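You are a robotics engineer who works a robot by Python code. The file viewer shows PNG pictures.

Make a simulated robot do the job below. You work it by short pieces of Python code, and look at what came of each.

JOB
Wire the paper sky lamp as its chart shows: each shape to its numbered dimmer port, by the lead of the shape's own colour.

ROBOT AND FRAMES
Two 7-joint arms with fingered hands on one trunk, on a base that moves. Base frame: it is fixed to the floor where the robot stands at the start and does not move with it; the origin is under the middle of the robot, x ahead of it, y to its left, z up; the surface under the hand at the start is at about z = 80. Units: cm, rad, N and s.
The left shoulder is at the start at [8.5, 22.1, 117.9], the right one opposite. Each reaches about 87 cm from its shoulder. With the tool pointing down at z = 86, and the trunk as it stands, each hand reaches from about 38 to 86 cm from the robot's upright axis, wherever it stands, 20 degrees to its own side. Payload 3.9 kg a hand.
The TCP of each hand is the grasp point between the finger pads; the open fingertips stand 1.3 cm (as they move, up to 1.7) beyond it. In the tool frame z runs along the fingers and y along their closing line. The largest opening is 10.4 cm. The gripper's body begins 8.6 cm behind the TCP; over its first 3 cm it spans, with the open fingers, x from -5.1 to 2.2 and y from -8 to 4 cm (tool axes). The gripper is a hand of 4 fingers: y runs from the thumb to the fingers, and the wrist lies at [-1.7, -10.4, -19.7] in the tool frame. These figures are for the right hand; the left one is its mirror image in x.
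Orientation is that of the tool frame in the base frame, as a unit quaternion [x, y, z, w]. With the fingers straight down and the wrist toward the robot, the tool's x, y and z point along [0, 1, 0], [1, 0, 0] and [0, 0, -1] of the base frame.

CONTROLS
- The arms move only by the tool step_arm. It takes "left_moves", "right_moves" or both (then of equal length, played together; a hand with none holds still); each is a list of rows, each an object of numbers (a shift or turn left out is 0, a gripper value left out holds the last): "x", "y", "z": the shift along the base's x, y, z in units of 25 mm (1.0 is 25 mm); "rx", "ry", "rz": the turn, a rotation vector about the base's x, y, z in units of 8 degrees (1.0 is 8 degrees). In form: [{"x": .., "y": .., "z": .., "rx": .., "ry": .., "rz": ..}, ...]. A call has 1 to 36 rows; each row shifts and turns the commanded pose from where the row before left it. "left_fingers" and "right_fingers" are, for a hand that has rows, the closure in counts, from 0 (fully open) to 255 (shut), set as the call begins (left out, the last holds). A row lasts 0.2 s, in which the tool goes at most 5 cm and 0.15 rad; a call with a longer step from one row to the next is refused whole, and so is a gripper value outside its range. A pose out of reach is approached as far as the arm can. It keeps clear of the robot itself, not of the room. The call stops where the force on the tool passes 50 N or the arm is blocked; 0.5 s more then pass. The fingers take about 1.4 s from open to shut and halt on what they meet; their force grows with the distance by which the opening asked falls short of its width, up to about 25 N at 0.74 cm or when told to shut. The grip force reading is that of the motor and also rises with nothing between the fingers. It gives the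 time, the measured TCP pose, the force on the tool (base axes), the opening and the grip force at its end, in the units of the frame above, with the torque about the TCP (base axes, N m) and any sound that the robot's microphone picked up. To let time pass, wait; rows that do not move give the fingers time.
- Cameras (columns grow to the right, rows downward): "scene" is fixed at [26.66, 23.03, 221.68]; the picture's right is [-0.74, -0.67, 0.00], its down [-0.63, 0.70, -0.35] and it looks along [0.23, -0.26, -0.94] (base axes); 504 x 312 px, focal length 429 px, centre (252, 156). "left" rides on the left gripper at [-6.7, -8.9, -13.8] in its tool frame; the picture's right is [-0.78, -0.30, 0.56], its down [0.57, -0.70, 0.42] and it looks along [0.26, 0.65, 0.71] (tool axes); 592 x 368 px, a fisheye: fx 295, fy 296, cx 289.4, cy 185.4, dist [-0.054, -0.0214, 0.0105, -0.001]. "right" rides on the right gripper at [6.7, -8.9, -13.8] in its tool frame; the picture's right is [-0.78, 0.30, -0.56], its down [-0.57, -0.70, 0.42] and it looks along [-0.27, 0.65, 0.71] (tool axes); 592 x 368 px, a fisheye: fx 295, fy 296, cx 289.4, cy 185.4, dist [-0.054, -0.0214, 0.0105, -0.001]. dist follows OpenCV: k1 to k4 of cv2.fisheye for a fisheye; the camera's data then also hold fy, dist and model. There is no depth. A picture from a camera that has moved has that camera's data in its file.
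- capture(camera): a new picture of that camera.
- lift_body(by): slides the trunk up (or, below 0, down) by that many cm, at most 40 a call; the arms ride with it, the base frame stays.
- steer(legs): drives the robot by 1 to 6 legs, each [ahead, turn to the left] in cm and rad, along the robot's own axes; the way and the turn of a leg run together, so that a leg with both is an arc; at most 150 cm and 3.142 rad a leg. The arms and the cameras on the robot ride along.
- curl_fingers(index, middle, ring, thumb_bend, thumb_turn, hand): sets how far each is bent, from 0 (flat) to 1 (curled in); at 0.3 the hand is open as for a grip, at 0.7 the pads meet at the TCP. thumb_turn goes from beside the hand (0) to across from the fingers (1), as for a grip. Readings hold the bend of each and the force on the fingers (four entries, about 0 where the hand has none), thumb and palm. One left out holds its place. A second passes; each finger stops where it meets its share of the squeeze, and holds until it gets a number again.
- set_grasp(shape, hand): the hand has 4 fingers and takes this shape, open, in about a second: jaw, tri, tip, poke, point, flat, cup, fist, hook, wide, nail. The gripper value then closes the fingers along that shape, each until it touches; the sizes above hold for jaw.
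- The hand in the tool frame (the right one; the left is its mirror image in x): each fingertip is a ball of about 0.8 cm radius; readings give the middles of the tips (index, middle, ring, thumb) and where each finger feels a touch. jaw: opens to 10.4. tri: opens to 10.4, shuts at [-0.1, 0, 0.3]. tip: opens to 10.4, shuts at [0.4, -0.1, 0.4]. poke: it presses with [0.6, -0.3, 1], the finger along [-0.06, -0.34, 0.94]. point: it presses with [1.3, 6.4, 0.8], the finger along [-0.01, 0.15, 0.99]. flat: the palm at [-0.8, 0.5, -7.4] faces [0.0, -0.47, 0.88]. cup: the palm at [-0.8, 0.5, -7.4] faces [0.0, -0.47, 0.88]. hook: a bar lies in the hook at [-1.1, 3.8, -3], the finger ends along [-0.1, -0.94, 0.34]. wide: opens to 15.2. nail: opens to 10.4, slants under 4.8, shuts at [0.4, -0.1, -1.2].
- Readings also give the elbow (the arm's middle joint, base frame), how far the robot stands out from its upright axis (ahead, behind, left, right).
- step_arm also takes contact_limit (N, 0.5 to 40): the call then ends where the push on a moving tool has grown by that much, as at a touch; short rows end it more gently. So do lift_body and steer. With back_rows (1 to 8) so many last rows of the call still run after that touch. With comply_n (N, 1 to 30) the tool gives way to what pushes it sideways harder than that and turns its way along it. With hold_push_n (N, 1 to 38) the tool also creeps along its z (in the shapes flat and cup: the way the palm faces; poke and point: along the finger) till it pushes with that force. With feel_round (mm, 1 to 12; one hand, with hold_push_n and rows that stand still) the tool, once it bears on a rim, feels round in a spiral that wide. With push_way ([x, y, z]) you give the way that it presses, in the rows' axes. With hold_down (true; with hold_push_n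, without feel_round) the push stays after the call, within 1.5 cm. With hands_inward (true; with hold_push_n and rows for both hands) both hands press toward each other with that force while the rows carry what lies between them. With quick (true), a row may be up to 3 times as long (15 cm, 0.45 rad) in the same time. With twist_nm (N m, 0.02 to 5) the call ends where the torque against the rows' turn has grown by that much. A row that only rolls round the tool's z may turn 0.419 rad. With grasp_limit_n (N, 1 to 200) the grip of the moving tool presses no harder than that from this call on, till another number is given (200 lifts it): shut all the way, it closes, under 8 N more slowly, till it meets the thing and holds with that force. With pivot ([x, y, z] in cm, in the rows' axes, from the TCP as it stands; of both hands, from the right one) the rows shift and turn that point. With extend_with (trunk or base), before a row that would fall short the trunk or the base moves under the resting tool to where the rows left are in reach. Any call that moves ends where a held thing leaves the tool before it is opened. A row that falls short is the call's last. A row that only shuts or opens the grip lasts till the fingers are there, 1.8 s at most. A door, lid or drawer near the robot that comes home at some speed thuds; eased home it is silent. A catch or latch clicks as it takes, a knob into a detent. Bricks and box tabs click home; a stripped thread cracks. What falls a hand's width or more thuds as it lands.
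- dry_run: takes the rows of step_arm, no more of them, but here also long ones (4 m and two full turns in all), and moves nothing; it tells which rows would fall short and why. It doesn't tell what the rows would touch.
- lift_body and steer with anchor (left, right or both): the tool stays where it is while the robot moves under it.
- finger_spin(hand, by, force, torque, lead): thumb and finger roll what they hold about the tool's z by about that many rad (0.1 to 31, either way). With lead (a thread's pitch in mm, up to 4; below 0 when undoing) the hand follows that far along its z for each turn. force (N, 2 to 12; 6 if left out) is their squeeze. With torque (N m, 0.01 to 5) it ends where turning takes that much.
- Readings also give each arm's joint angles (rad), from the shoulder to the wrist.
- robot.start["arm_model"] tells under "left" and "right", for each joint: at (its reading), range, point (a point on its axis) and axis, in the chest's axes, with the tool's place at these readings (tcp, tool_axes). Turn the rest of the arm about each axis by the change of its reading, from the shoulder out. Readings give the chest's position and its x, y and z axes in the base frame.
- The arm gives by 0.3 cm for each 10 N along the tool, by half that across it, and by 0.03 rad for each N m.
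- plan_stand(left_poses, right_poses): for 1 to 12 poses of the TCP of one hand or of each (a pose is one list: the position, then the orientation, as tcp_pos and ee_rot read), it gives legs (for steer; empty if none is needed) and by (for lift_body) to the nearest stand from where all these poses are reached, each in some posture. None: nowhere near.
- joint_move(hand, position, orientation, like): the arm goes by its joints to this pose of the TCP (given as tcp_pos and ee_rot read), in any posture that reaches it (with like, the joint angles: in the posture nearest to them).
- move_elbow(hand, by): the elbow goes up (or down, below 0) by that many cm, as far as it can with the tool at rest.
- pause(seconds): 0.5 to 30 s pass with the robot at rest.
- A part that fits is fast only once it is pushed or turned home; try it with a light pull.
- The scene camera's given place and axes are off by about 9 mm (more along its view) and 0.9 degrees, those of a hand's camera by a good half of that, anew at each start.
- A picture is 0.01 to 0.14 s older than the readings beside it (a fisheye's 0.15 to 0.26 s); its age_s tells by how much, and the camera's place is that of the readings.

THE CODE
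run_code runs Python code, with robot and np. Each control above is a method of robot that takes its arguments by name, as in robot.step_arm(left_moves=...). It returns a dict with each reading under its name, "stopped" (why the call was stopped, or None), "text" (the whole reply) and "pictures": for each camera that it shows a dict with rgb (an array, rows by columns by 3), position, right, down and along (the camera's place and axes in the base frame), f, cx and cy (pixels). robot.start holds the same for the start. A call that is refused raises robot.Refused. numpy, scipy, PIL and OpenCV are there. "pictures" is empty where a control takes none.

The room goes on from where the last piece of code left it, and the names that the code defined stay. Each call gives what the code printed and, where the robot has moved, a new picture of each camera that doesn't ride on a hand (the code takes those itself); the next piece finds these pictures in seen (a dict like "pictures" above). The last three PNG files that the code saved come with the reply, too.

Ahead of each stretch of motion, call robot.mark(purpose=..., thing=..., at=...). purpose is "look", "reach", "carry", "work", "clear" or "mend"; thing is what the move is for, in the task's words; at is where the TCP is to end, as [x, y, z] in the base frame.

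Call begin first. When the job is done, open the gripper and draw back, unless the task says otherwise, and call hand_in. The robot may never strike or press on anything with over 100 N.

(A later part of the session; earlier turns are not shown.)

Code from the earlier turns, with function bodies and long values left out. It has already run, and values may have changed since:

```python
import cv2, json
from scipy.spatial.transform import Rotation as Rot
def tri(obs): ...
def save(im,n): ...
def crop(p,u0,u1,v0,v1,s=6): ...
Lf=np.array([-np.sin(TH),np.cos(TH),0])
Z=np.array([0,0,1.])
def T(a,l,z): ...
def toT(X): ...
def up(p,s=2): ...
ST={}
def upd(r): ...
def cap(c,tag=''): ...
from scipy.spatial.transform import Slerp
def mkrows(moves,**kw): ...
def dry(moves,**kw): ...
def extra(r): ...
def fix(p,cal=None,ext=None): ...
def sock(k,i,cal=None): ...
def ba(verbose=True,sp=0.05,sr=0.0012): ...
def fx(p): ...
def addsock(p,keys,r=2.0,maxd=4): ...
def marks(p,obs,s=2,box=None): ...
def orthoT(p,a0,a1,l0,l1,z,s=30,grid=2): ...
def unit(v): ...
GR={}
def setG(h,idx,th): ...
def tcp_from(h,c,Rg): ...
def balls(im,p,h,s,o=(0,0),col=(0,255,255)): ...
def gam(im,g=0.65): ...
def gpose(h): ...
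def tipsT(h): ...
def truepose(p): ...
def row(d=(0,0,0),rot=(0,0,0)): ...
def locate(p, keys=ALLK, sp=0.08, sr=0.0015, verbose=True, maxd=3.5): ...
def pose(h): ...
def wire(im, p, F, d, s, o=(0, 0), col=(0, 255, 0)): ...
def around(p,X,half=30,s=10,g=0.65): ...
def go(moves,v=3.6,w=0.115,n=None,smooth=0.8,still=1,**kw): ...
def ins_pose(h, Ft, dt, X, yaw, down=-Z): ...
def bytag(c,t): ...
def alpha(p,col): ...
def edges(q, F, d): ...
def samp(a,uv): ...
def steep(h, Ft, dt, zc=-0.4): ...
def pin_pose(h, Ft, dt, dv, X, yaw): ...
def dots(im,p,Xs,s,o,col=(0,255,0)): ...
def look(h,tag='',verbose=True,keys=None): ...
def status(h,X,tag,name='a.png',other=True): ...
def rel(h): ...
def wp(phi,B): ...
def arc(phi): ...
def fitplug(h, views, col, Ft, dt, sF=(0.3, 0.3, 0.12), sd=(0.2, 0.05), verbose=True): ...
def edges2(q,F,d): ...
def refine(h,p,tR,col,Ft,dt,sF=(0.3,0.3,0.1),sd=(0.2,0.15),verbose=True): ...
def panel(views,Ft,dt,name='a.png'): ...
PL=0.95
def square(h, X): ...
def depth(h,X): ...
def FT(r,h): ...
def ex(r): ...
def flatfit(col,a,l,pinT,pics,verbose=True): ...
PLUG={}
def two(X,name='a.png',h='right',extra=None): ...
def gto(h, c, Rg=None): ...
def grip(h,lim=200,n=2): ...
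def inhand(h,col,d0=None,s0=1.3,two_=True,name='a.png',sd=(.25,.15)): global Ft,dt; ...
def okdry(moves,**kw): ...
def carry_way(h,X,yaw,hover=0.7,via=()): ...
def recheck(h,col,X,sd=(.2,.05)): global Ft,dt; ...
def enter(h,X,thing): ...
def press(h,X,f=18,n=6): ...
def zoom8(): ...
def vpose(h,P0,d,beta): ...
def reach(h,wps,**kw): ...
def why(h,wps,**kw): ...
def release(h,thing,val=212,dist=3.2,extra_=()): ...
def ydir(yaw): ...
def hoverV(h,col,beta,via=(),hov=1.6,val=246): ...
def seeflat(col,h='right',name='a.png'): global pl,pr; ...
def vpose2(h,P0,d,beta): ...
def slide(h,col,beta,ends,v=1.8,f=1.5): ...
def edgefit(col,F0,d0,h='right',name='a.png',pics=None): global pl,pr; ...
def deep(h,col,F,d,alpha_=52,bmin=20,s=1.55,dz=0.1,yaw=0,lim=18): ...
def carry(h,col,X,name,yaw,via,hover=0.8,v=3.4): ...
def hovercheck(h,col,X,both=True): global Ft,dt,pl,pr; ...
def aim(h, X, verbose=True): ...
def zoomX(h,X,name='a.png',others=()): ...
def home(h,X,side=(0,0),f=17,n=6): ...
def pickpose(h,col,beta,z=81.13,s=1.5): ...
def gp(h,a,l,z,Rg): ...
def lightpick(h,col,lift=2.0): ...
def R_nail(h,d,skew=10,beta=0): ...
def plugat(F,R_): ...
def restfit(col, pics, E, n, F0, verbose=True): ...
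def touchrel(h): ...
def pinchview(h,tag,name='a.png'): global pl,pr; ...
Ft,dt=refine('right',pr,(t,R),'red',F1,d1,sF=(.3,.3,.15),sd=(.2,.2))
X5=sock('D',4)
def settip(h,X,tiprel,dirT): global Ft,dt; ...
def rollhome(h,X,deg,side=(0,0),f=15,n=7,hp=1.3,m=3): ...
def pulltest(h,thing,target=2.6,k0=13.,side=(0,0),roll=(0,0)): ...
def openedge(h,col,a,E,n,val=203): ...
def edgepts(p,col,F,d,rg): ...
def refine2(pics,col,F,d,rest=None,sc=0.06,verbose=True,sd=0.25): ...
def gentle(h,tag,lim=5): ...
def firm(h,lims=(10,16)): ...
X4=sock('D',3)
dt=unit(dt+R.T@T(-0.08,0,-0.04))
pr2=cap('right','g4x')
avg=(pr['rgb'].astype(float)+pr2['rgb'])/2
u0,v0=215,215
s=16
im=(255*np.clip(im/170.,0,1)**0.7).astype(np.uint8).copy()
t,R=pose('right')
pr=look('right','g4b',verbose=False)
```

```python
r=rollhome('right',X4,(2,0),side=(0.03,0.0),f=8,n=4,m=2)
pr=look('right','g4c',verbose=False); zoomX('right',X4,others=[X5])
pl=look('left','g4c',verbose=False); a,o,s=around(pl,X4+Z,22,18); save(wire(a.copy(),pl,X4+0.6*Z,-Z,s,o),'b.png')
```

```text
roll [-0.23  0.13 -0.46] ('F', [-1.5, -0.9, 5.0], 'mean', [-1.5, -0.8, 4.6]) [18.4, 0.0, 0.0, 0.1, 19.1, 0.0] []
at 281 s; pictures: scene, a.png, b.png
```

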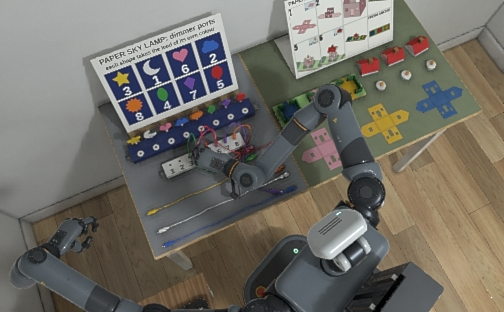

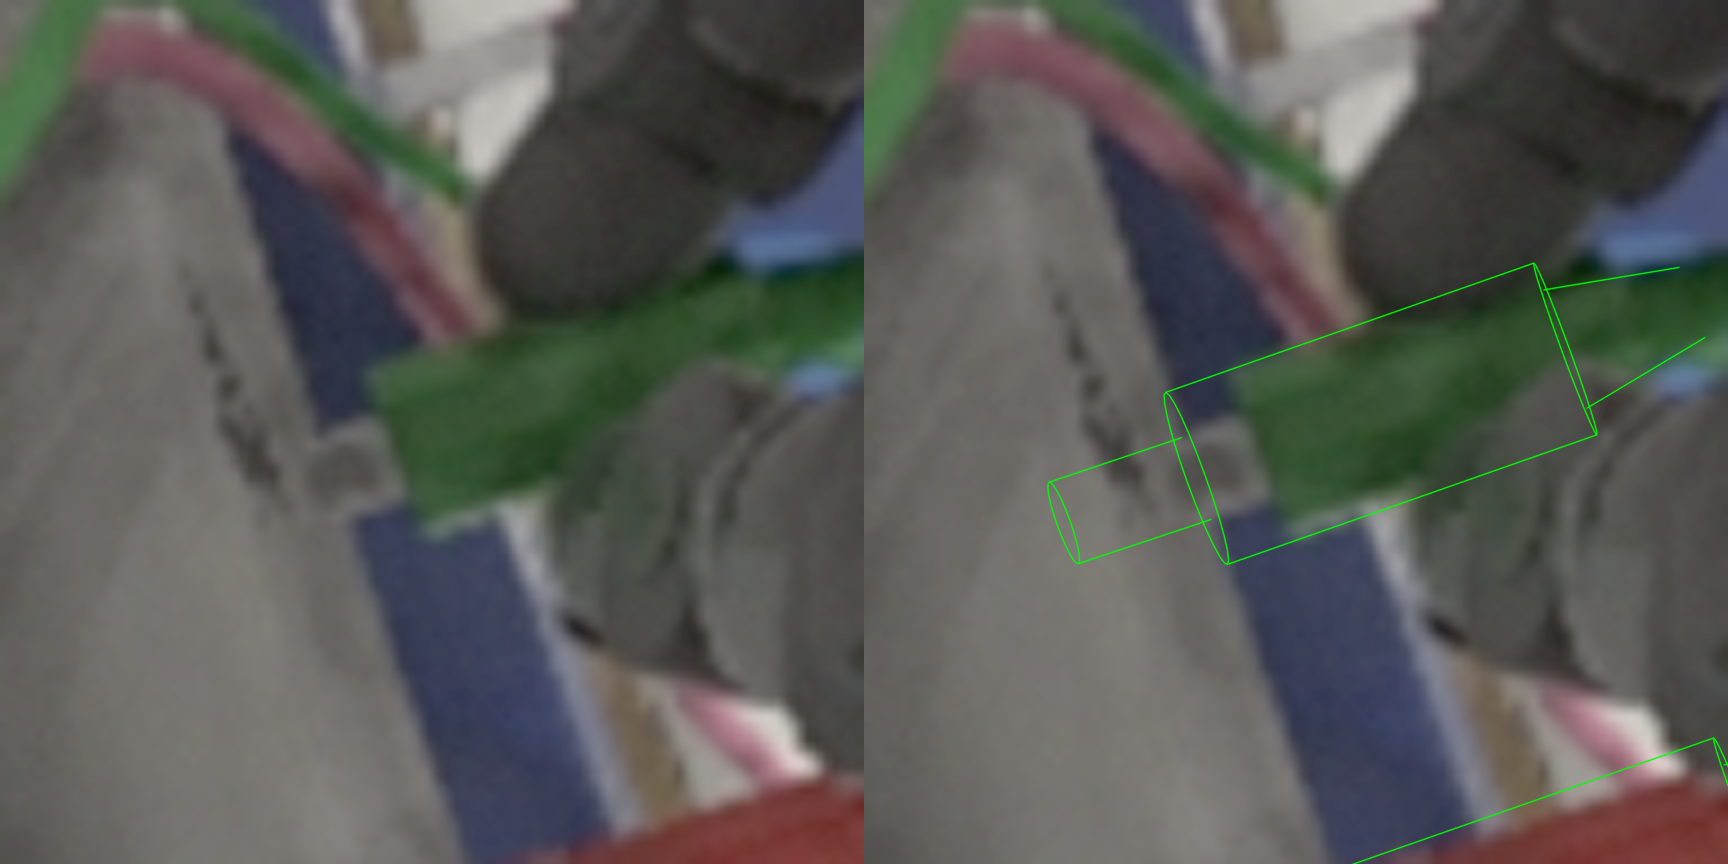

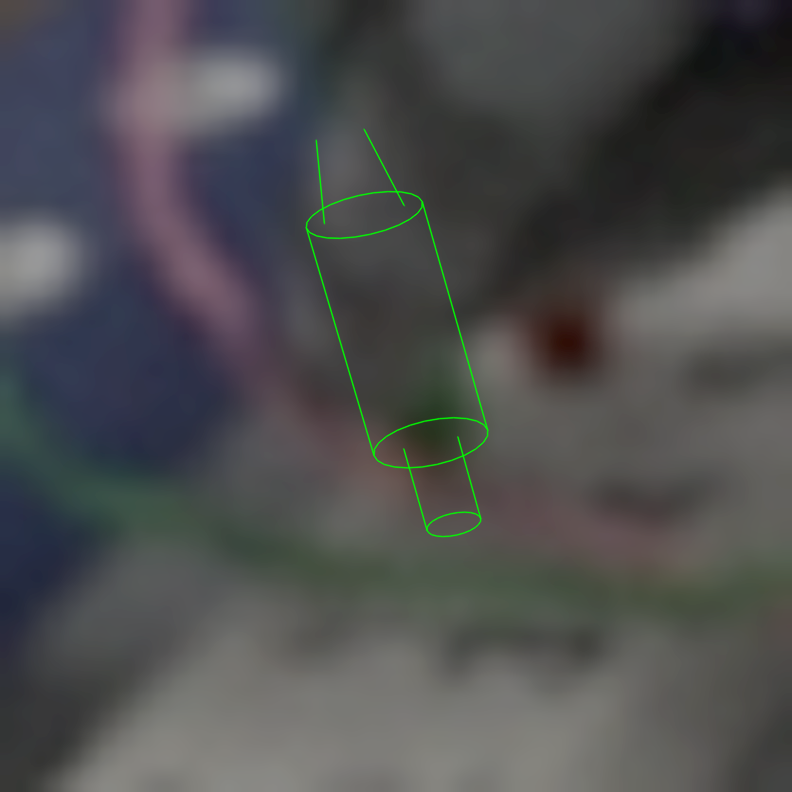

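```python
r=rollhome('right',X4,(0,0),side=(-0.1,-0.12),f=16,n=6,m=2)
pr=look('right','g4d',verbose=False); zoomX('right',X4,others=[X5])
```

```text
roll [-0.13  0.12 -1.17] ('F', [-0.9, 2.2, 10.9], 'mean', [-1.2, 1.1, 9.8]) [16.4, 0.0, 0.0, 0.0, 15.1, 0.0] ['heard: snap']
at 282 s; pictures: scene, a.png
```

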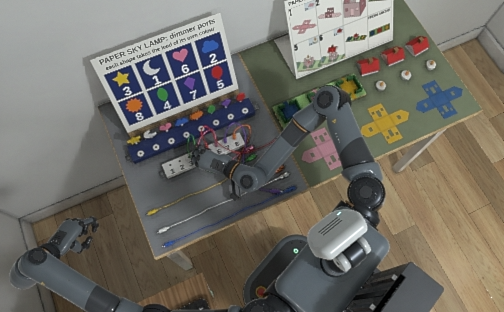

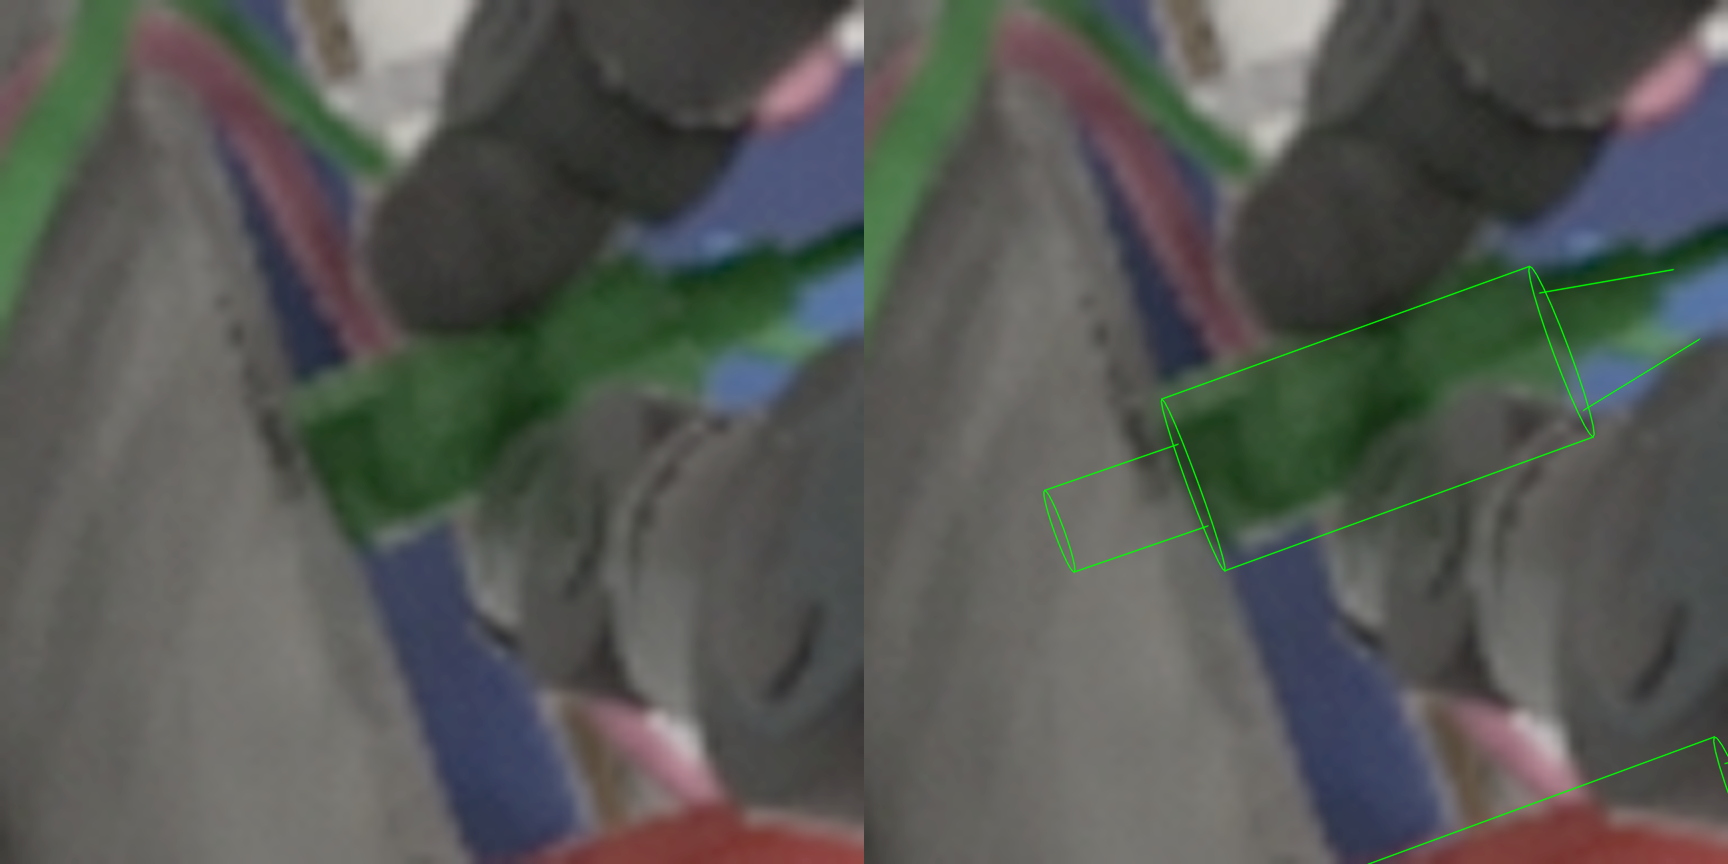

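```python
F=pulltest('right','green lead plug in dimmer port 4',side=(-0.04,0.12),roll=(-2,0))
pr=look('right','g4e',verbose=False); zoomX('right',X4,'b.png',others=[X5])
def leaveto(h,thing,col,beta,val=214,rise=(-5.5,1,7),mid=None):
    t,R=pose(h); c,d=PLUG[col]; P0=c-2.05*d; P0[2]=81.3; V=vpose(h,P0,d,beta); S_=Slerp([0,1],Rot.from_matrix([R,V[1]]))
    ext_=[(t+T(*rise),S_(0.15).as_matrix())]; b=t-R@GR[h][1][:,2]*3.2+T(0,0,0.8)
    rest=[(V[0]+T(0,-2.5,7),S_(0.92).as_matrix()),(V[0]+1.6*Z,V[1])]
    if not okdry({h:[(b,R)]+ext_+rest}): return None
    a=mkrows({h:[(b,R)]+ext_+rest},v=3.4,smooth=0.5)[h+'_moves']
    k=int(np.argmax(np.cumsum([x['z'] for x in a])*2.5>5.0))+1
    robot.mark(purpose='clear',thing=thing,at=ext_[0][0].round(1).tolist())
    r=upd(robot.step_arm(**{h+'_moves':[row(T(0,0,-0.12)),row()]+a[:k],h+'_fingers':val})); print('release',r[h+'_gripper_width'],ex(r))
    robot.mark(purpose='reach',thing=col+' lead plug',at=V[0].round(1).tolist())
    r=upd(robot.step_arm(**{h+'_moves':a[k:]+[row()]*2,h+'_fingers':246})); print('rows',len(a),k,ex(r),FT(r,h)); return r
if F<-1.8:
    r=leaveto('right','green lead plug','yellow',28)
    seeflat('yellow'); print(tipsT('right').round(2),ST['right_fingertips'])
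    ps=cap('scene','y0'); save(gam(crop(ps,130,330,80,260,6),0.75),'c.png')
```

```text
up 0.84 [-1.2  1.7  1.5] z 83.85 []
up 1.02 [-0.3  1.9 -1.4] z 83.89 []
up 1.08 [-1.   1.1 -2.2] z 83.97 []
release 1.8 []
rows 19 4 [] ('F', [-1.0, 0.3, 0.6], 'mean', [0.1, 0.0, 0.0])
yellow centre [59.02 46.97 80.68] dir [-0.013  1.     0.   ] cost -40.2
[[59.95 44.86 82.89]
 [57.71 41.5  86.76]
 [56.64 39.61 86.61]
 [57.85 44.87 82.94]] [[0.79, 0.82, 0.52], [-1.03, -0.45, -4.62], [-3.03, -0.69, -5.44], [0.0, -1.12, 0.33]]
at 290 s; pictures: scene, b.png, a.png, c.png
```

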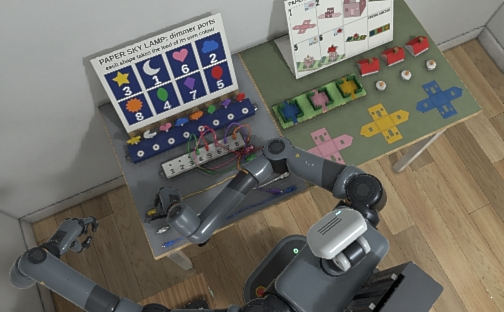

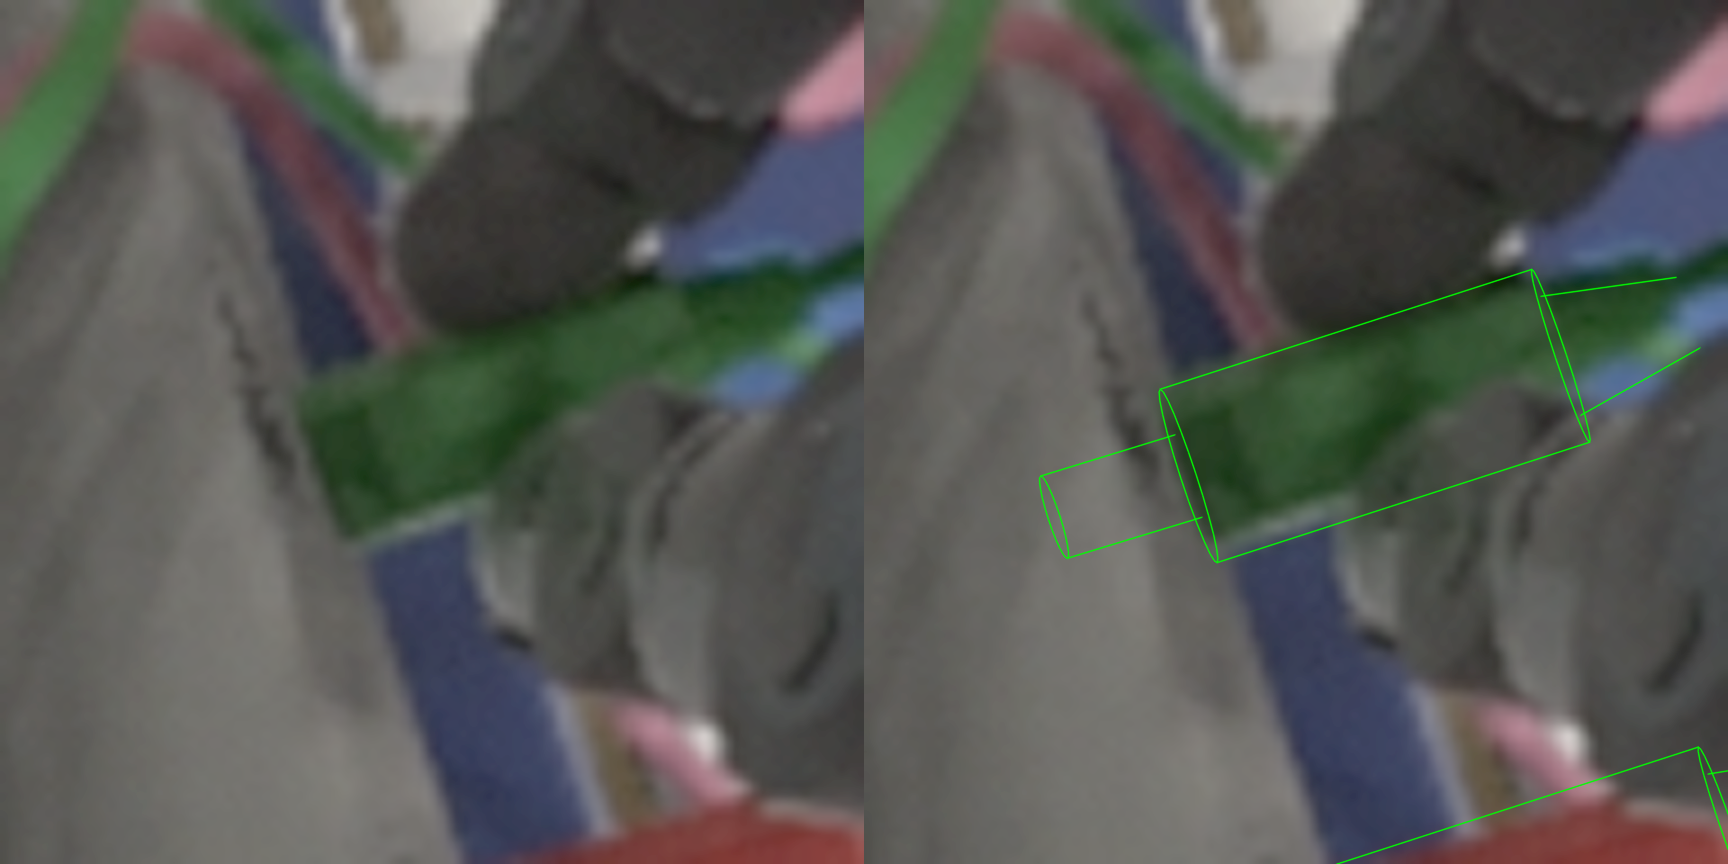

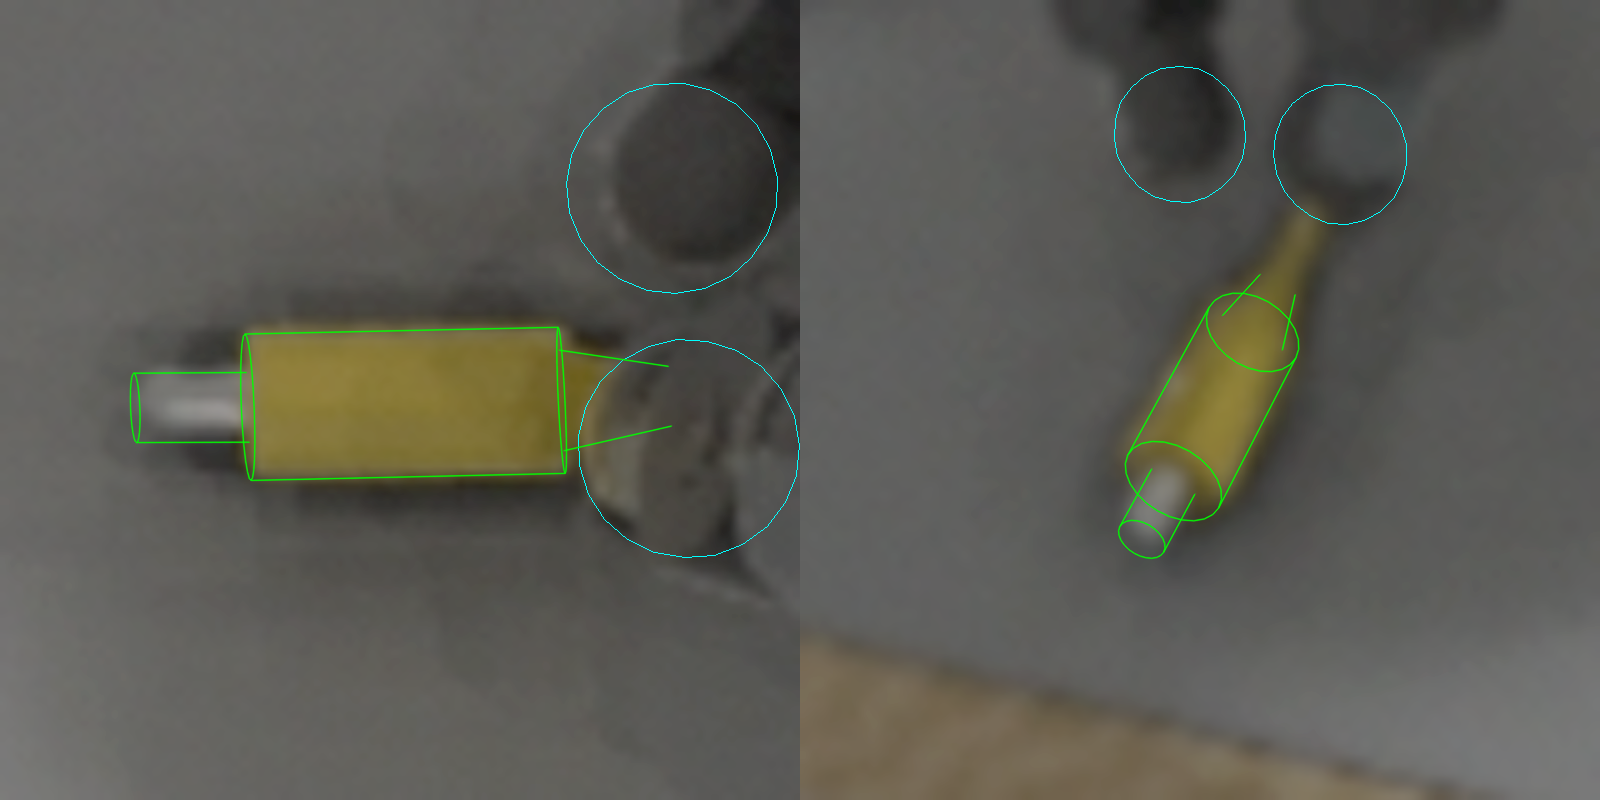

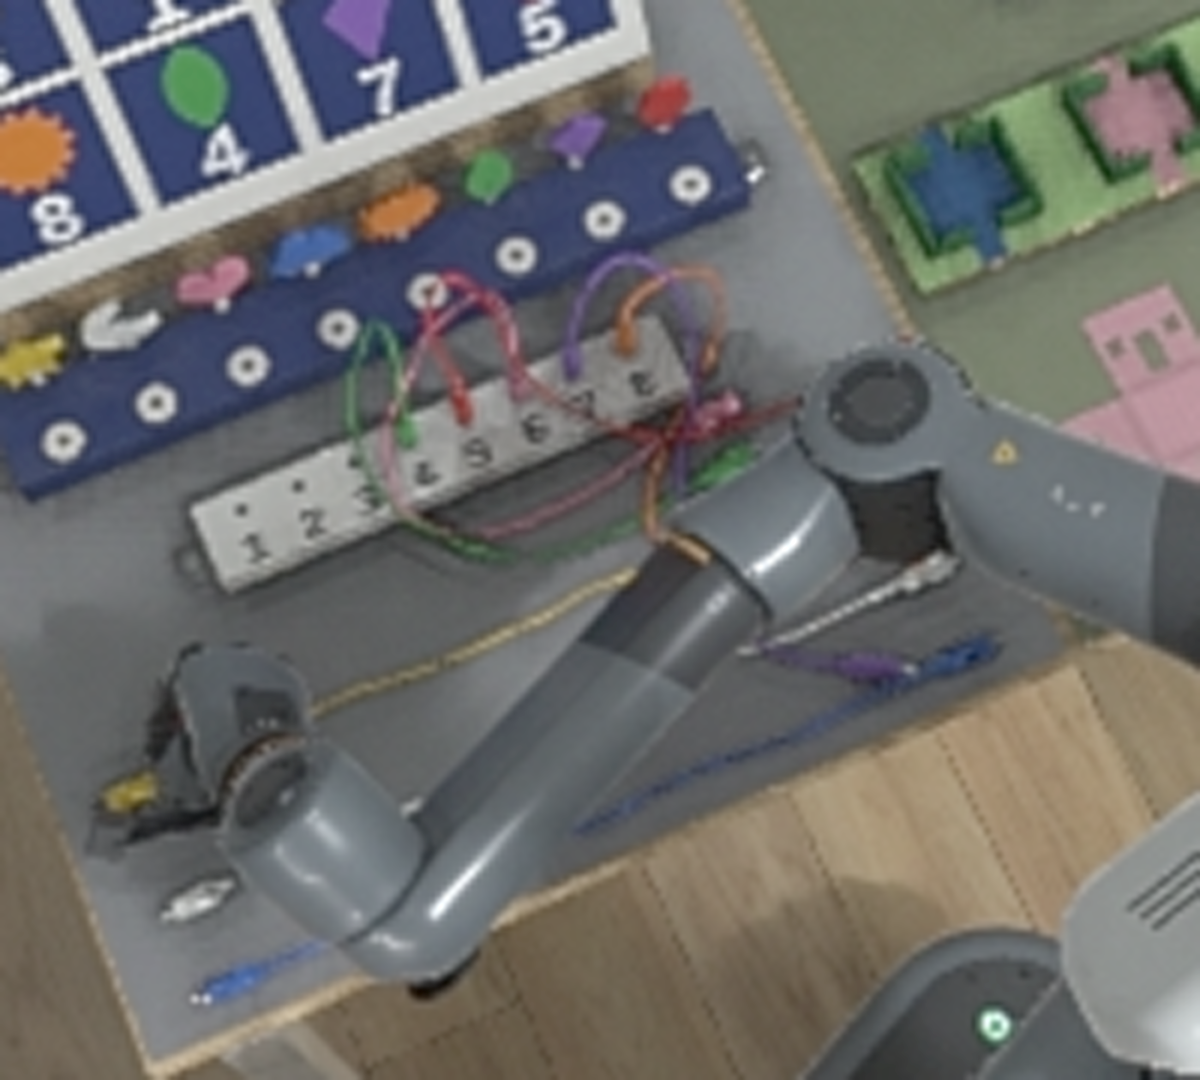

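```python
def openedge(h,col,E,n,val=203):
    t,R=pose(h)
    robot.mark(purpose='reach',thing=col+' lead plug',at=(t+1.5*n-0.7*Z).round(1).tolist())
    r=upd(robot.step_arm(**{h+'_moves':[row(0.1*n+0.1*Z)]*2+[row()]*2,h+'_fingers':val}))
    d0=unit(n*np.cos(0.12)-Z*np.sin(0.12)); F0=E+0.45*Z+2.8*d0
    F,d=edgefit(col,F0,d0,h)
    F2,d2=restfit(col,[pr,pl],E,n,F,verbose=False)
    F3,d3=refine2([pr,pl] if h=='right' else [pl,pr],col,F2,d2,rest=(E,n))
    for f_,d_ in ((F,d),(F2,d2),(F3,d3)): print('pinch',toT(f_-1.55*d_).round(2))
    print(tipsT(h)[[0,3]].round(2)); return [(F,d),(F2,d2),(F3,d3)]
r=slide('right','yellow',28,[(T(59.0,51.05,81.22),ydir(-1),33)])
EF=openedge('right','yellow',T(59.0,51.3,80.1),Lf)
```

```text
right rows 6 err [-0.01 -0.03 -0.09] rot 0.007 w 0.3 ff [0.1, 0.0, 0.0, 0.1, 0.1, 0.0] F [-0.4, 0.3, -0.2]
right rows 7 err [ 0.16  0.07 -0.13] rot 0.006 w 0.34 ff [0.1, 0.0, 0.0, 0.1, 0.7, 0.0] F [0.2, 0.1, 0.5]
[[60.22 51.12 80.98]
 [58.11 51.11 81.02]]
fit [-0.165 -0.322 -0.111 -0.012  0.107] Ft [75.76 26.16 80.33] dt [ 0.429  0.878 -0.214] cost -29.4
front [59.35 53.89 80.26] dir [ 0.073  0.962 -0.265] droop 15.3
front [59.27 53.93 80.5 ] dir [-0.008  0.999 -0.043] droop 2.5
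front [59.43 53.88 80.17] own [59.45 53.86 80.2 ] dir [ 0.107  0.954 -0.281] droop 16.3 n [45, 45] cost 66.7
pinch [59.24 52.4  80.67]
pinch [59.28 52.38 80.57]
pinch [59.28 52.38 80.63]
[[61.08 50.79 81.1 ]
 [57.33 51.44 81.34]]
at 295 s; pictures: scene, a.png
```

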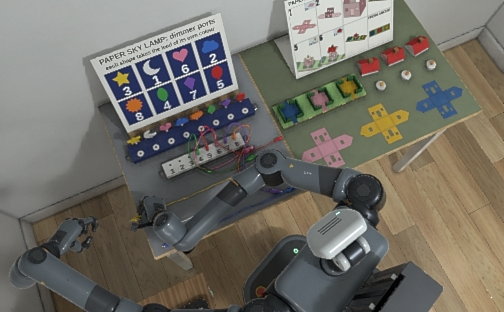

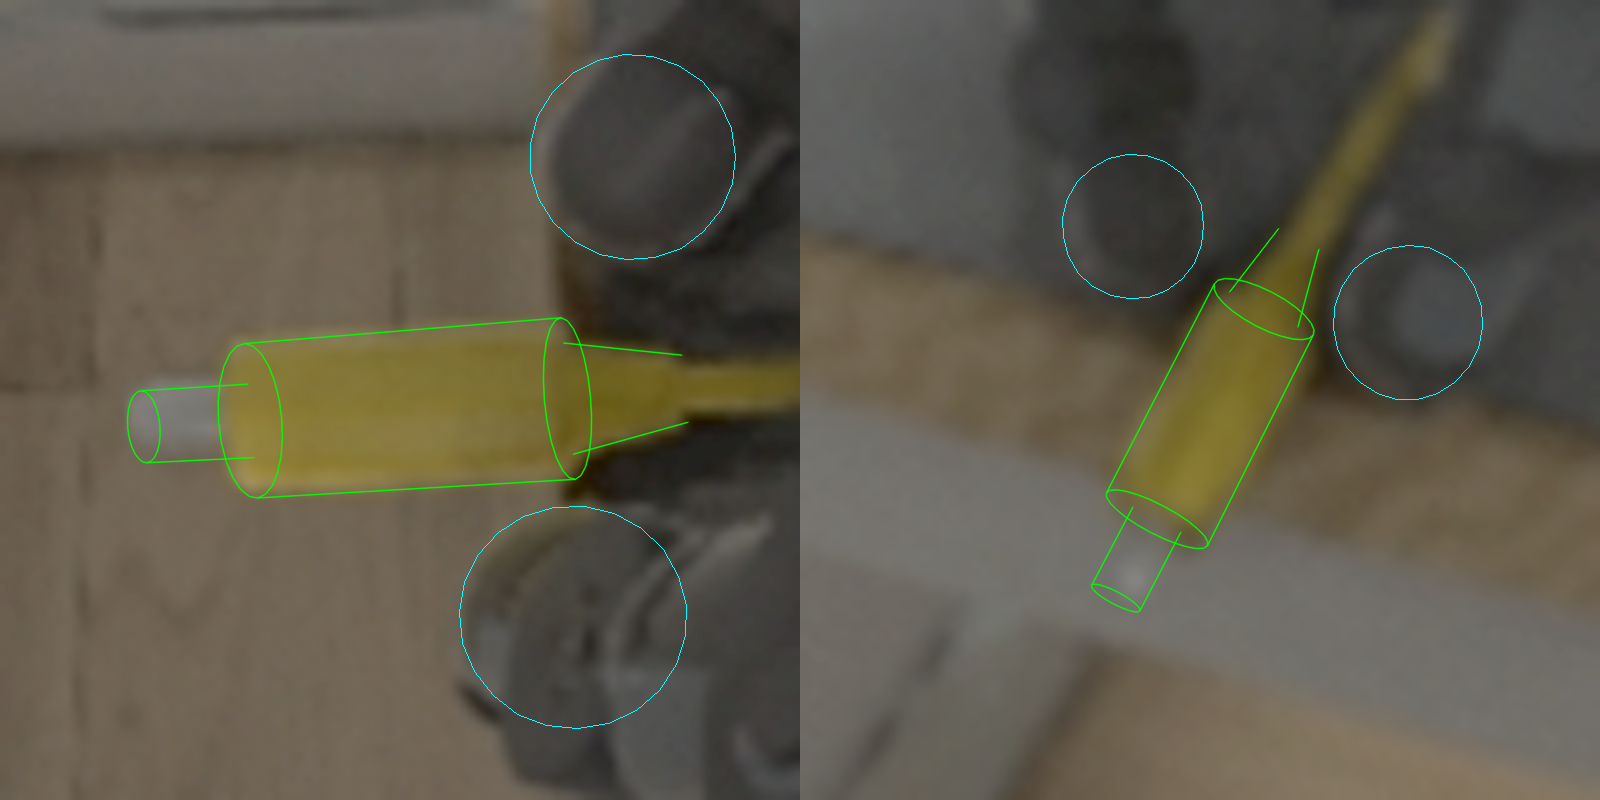

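```python
de=unit(ydir(2)*np.cos(0.18)-Z*np.sin(0.18)); Fe=T(59.32,53.9,80.28)
r=deep('right','yellow',Fe,de,alpha_=47,s=1.45,dz=0.0,yaw=0)
dt=pose('right')[1].T@de
o=gentle('right','yg')
```

```text
beta 33 pinch [59.27 52.47 80.54]
right rows 5 err [0.03 0.13 0.03] rot 0.007 w 2.09 ff [0.9, 0.0, 0.0, 0.0, 0.0, 0.1] F [0.4, 0.9, 1.0]
[[61.35 52.19 80.42]
 [57.64 53.01 80.65]]
touch outward [0.04 0.03] gap 2.40 [6.0, 0.1, 0.0, 0.1, 5.8, 0.0]
[[0.72, 0.84, 0.53], [-1.08, -0.36, -5.27], [-3.01, -0.72, -6.11], [-0.12, -1.39, 0.24]] [[0.49, 0.28, 0.5], None, None, [0.22, -0.81, 0.47]] [] ('F', [-0.6, -0.1, 1.1], 'mean', [0.1, 0.1, 0.5])
at 298 s; pictures: scene, a.png
```

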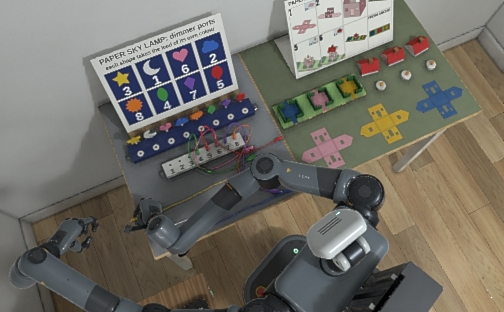

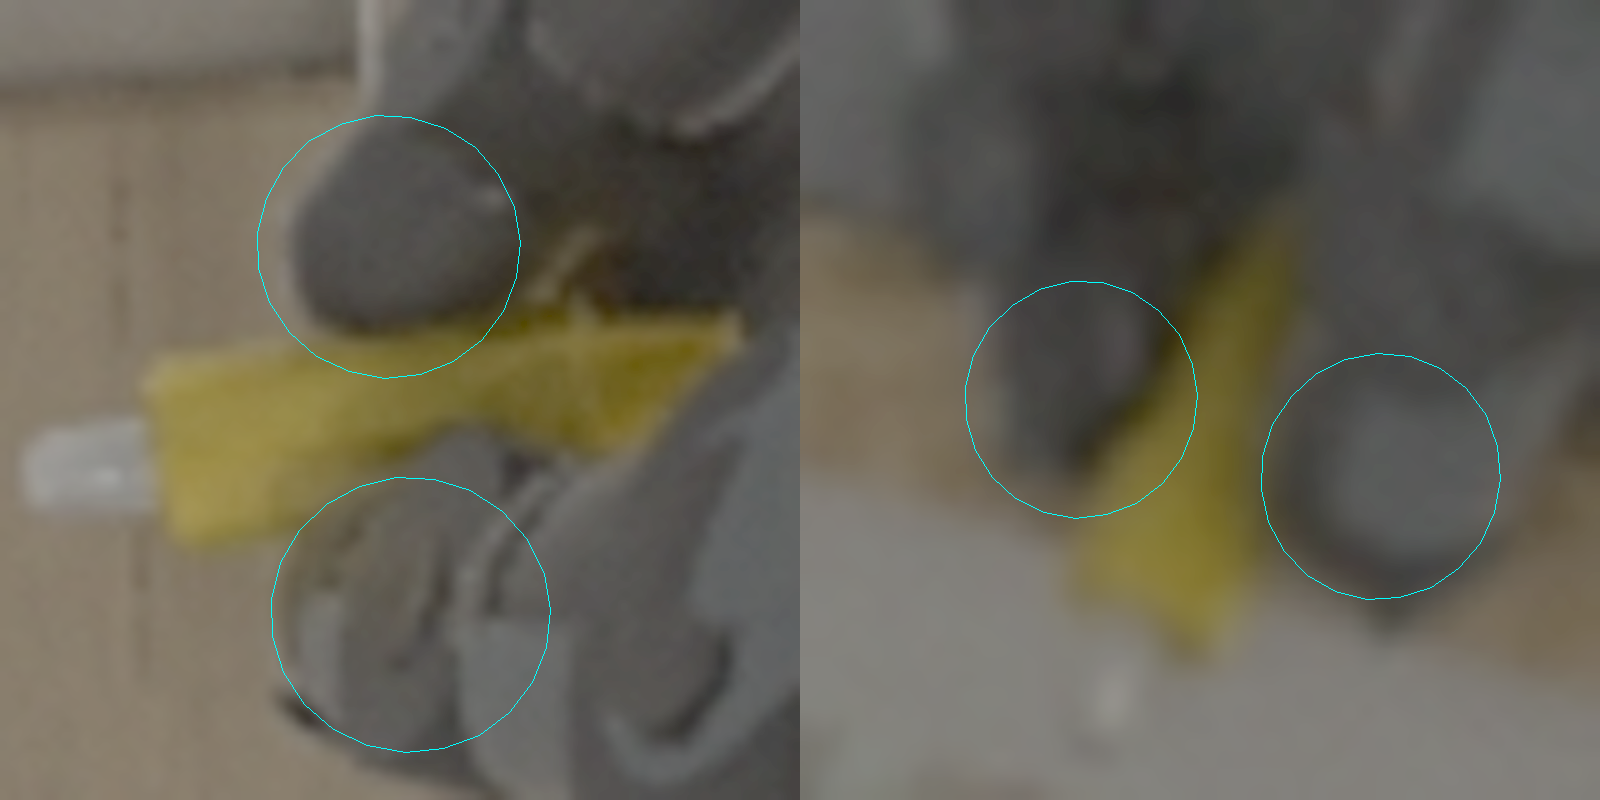

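```python
def liftfirm(h,col,n,name):
    t,R=pose(h); robot.mark(purpose='carry',thing=col+' lead plug to '+name,at=(t+0.4*n+2*Z).round(1).tolist())
    r=upd(robot.step_arm(**{h+'_moves':[row(),row(0.15*n+0.15*Z)],h+'_fingers':255},grasp_limit_n=10)); touchrel(h)
    r=upd(robot.step_arm(**{h+'_moves':[row(0.15*n+0.5*Z),row(0.1*n+0.8*Z),row(0.55*Z),row(),row()],h+'_fingers':255},grasp_limit_n=16)); o=touchrel(h); print(r[h+'_fingertips'][0],r[h+'_fingertips'][3],ex(r),FT(r,h))
    return o
o=liftfirm('right','yellow',Lf,'dimmer port 3')
pr=look('right','yg2',verbose=False); pl=look('left','yg2',verbose=False)
inhand('right','yellow',d0=de,s0=1.45,two_=True,sd=(.25,.12))
ps=cap('scene','y1')
ims=[gam(orthoT(p,62,80,18,40,84.0,s=36,grid=2),0.7) for p in (ps,pl)]; save(np.concatenate(ims,1),'b.png')
```

```text
touch outward [-0.01  0.13] gap 2.26 [11.3, 0.1, 0.0, 0.0, 11.5, 0.2]
touch outward [ 0.08 -0.02] gap 2.13 [16.7, 0.0, 0.0, 0.1, 17.1, 0.0]
[0.72, 0.59, 0.39] [-0.51, -1.14, 0.21] [] ('F', [-0.0, 0.3, -0.4], 'mean', [0.1, 0.2, -0.2])
fit [-0.088  0.088 -0.003 -0.049  0.013] Ft [ 0.85 -0.93  1.23] dt [ 0.593 -0.43   0.681] cost -19.3
coarse dir [-0.076  0.978 -0.194]
pinch behind front 1.36, axis offset along closing -0.09, outward 0.02, angle to closing 2.9, alpha 47.2
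refine [ 0.068  0.028  0.001 -0.005 -0.138 -0.387] n [17, 13, 0] med 1.15
fine dir [-0.119  0.991 -0.064] cam over plug -0.33
pinch behind front 1.42, axis offset along closing -0.11, outward 0.04, angle to closing 1.4, alpha 54.9
at 301 s; pictures: scene, a.png, b.png
```

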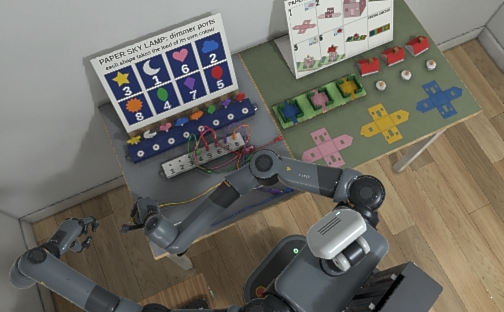

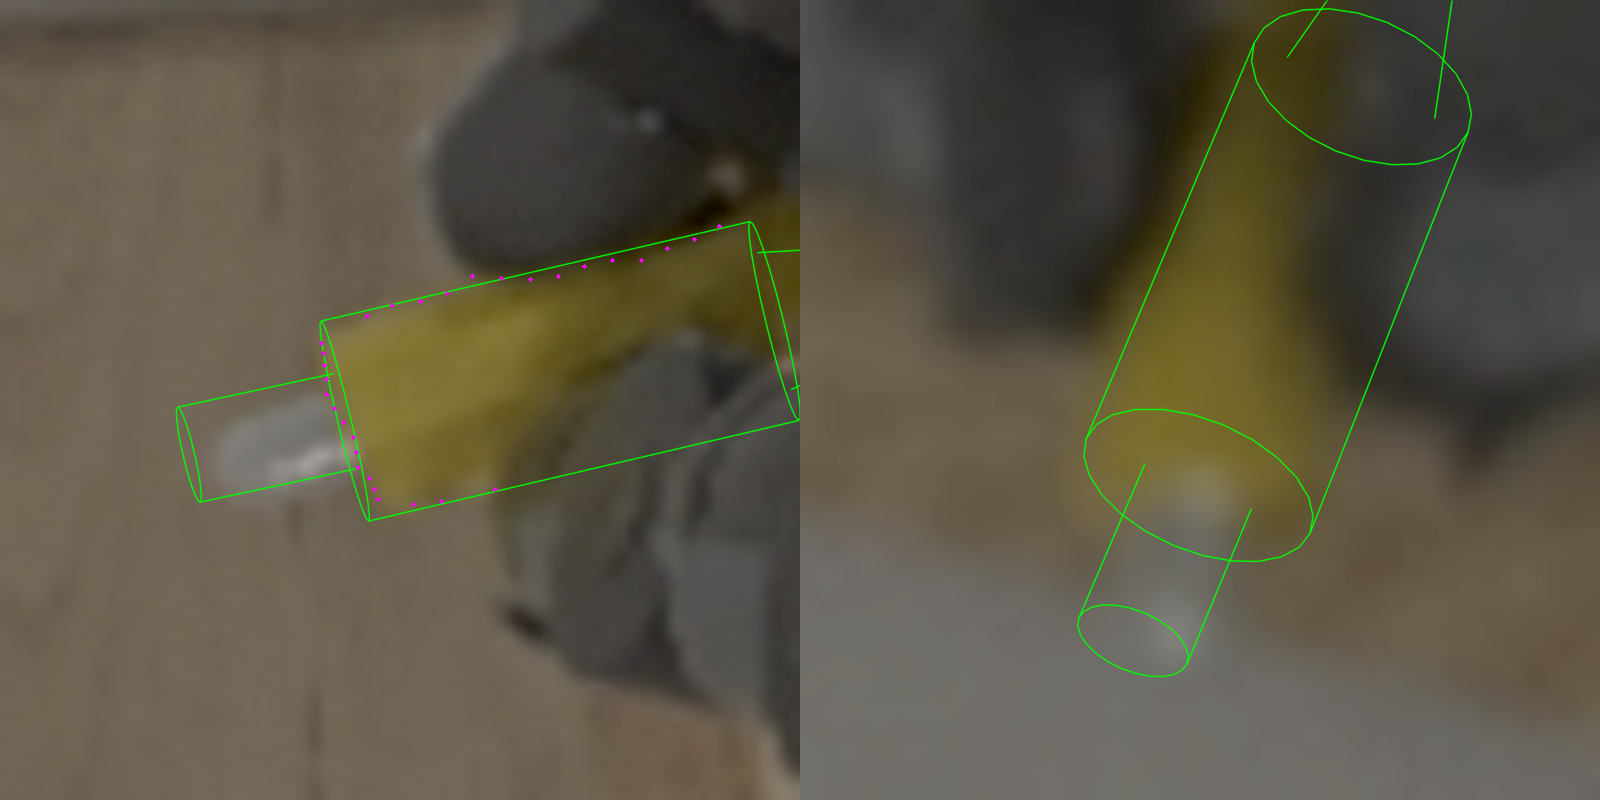

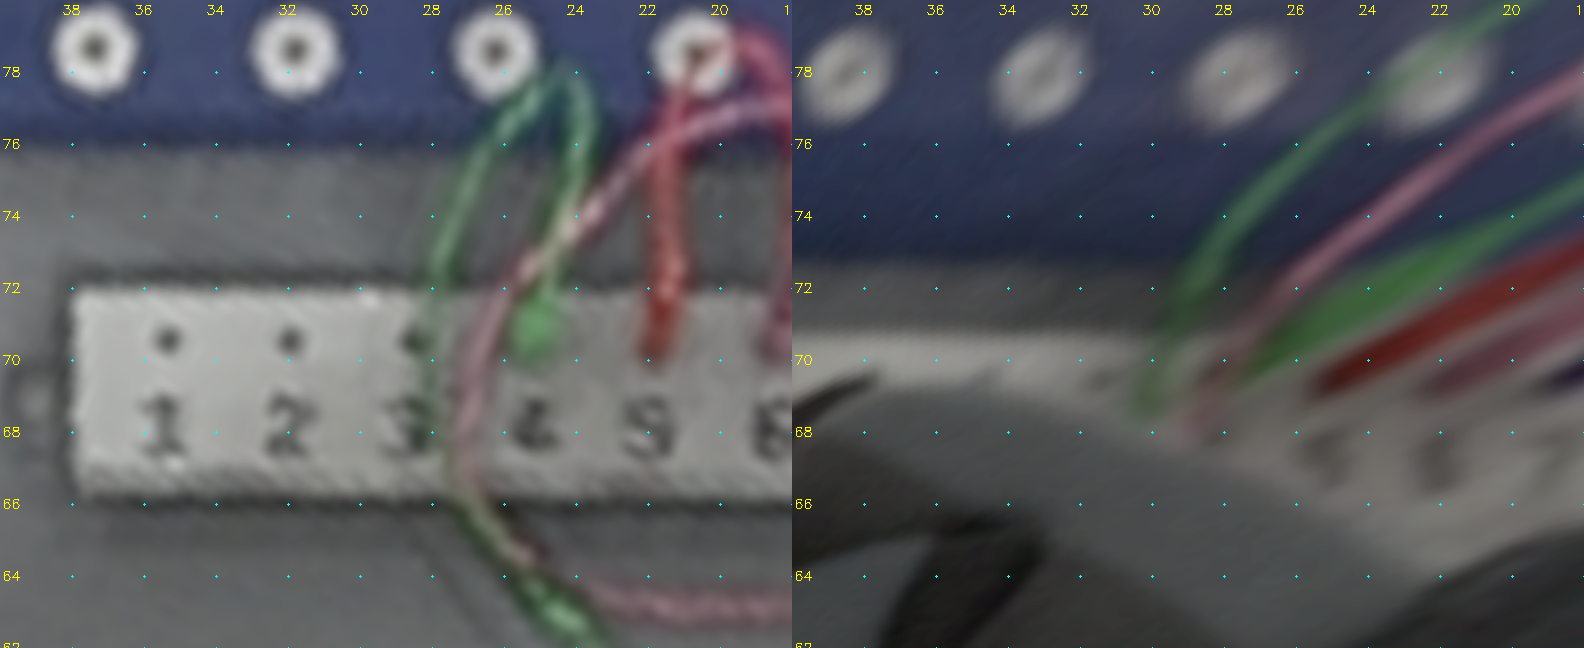

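```python
X3=sock('D',2); t,R=pose('right'); Fc=Ft-1.3*dt; dt=R.T@unit(T(-0.12,0.985,-0.125)); Ft=Fc+1.3*dt
H=pin_pose('right',Ft,dt,dt,X3+0.8*Z,-10); S_=Slerp([0,1],Rot.from_matrix([R,H[1]])); Rh=H[1]
def tipat(a,l,z): return (T(a,l,z)-Rh@(Ft+PL*dt),Rh)
way=[(T(60,47,88),S_(0.3).as_matrix()),(T(66,37,90),S_(0.85).as_matrix()),tipat(70,33,84.6),tipat(69.8,31,82.85)]
way2=[tipat(69.4,29,82.62),tipat(68.8,26.8,82.62),tipat(68.2,25.0,82.62),tipat(68.6,25.6,83.5),tipat(70.0,27.8,83.6),H]
if okdry({'right':way+way2}):
    robot.mark(purpose='carry',thing='yellow lead plug to dimmer port 3',at=H[0].round(1).tolist())
    r=go({'right':way},v=3.2,smooth=0.5,still=2)
    hovercheck('right','yellow',T(69.8,31,82.4)); aim('right',sock('D',1)); print(depth('right',T(69.8,31,82.4)))
    save(gam(up(pr,2),0.7),'b.png')
```

```text
right rows 21 err [-9.91 16.91  1.06] rot 1.415 w 0.02 ff [0.0, 0.0, 0.1, 0.1, 0.0, 0.1] F [0.6, 0.0, 0.0]
   >> ['stopped in row 7 (right hand): the held thing left the tool; the commanded pose is now the measured one']
n 0 0
numpy/_core/fromnumeric.py:3860: RuntimeWarning: Mean of empty slice.
  return _methods._mean(a, axis=axis, dtype=dtype,
numpy/_core/_methods.py:144: RuntimeWarning: invalid value encountered in scalar divide
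  ret = ret.dtype.type(ret / rcount)
refine [0. 0. 0. 0. 0. 0.] n [0, 0, 0] med nan
dir [-0.33   0.828 -0.453] tip rel [-11.12  19.18   2.83]
dF [-0.19 -0.13 -0.02] dd [-0.045 -0.047  0.005]
two-view dir [-0.338  0.829 -0.447] tip rel [-11.11  19.18   2.82]
pinch behind front 1.63, axis offset along closing -0.20, outward 0.03, angle to closing 40.5, alpha 56.2
hole px off -1.65 -3.85 score 0.1 shift [-0.36 -0.27 -0.17]
[-11.12  19.18   2.83]
at 302 s; pictures: scene, a.png, b.png
```

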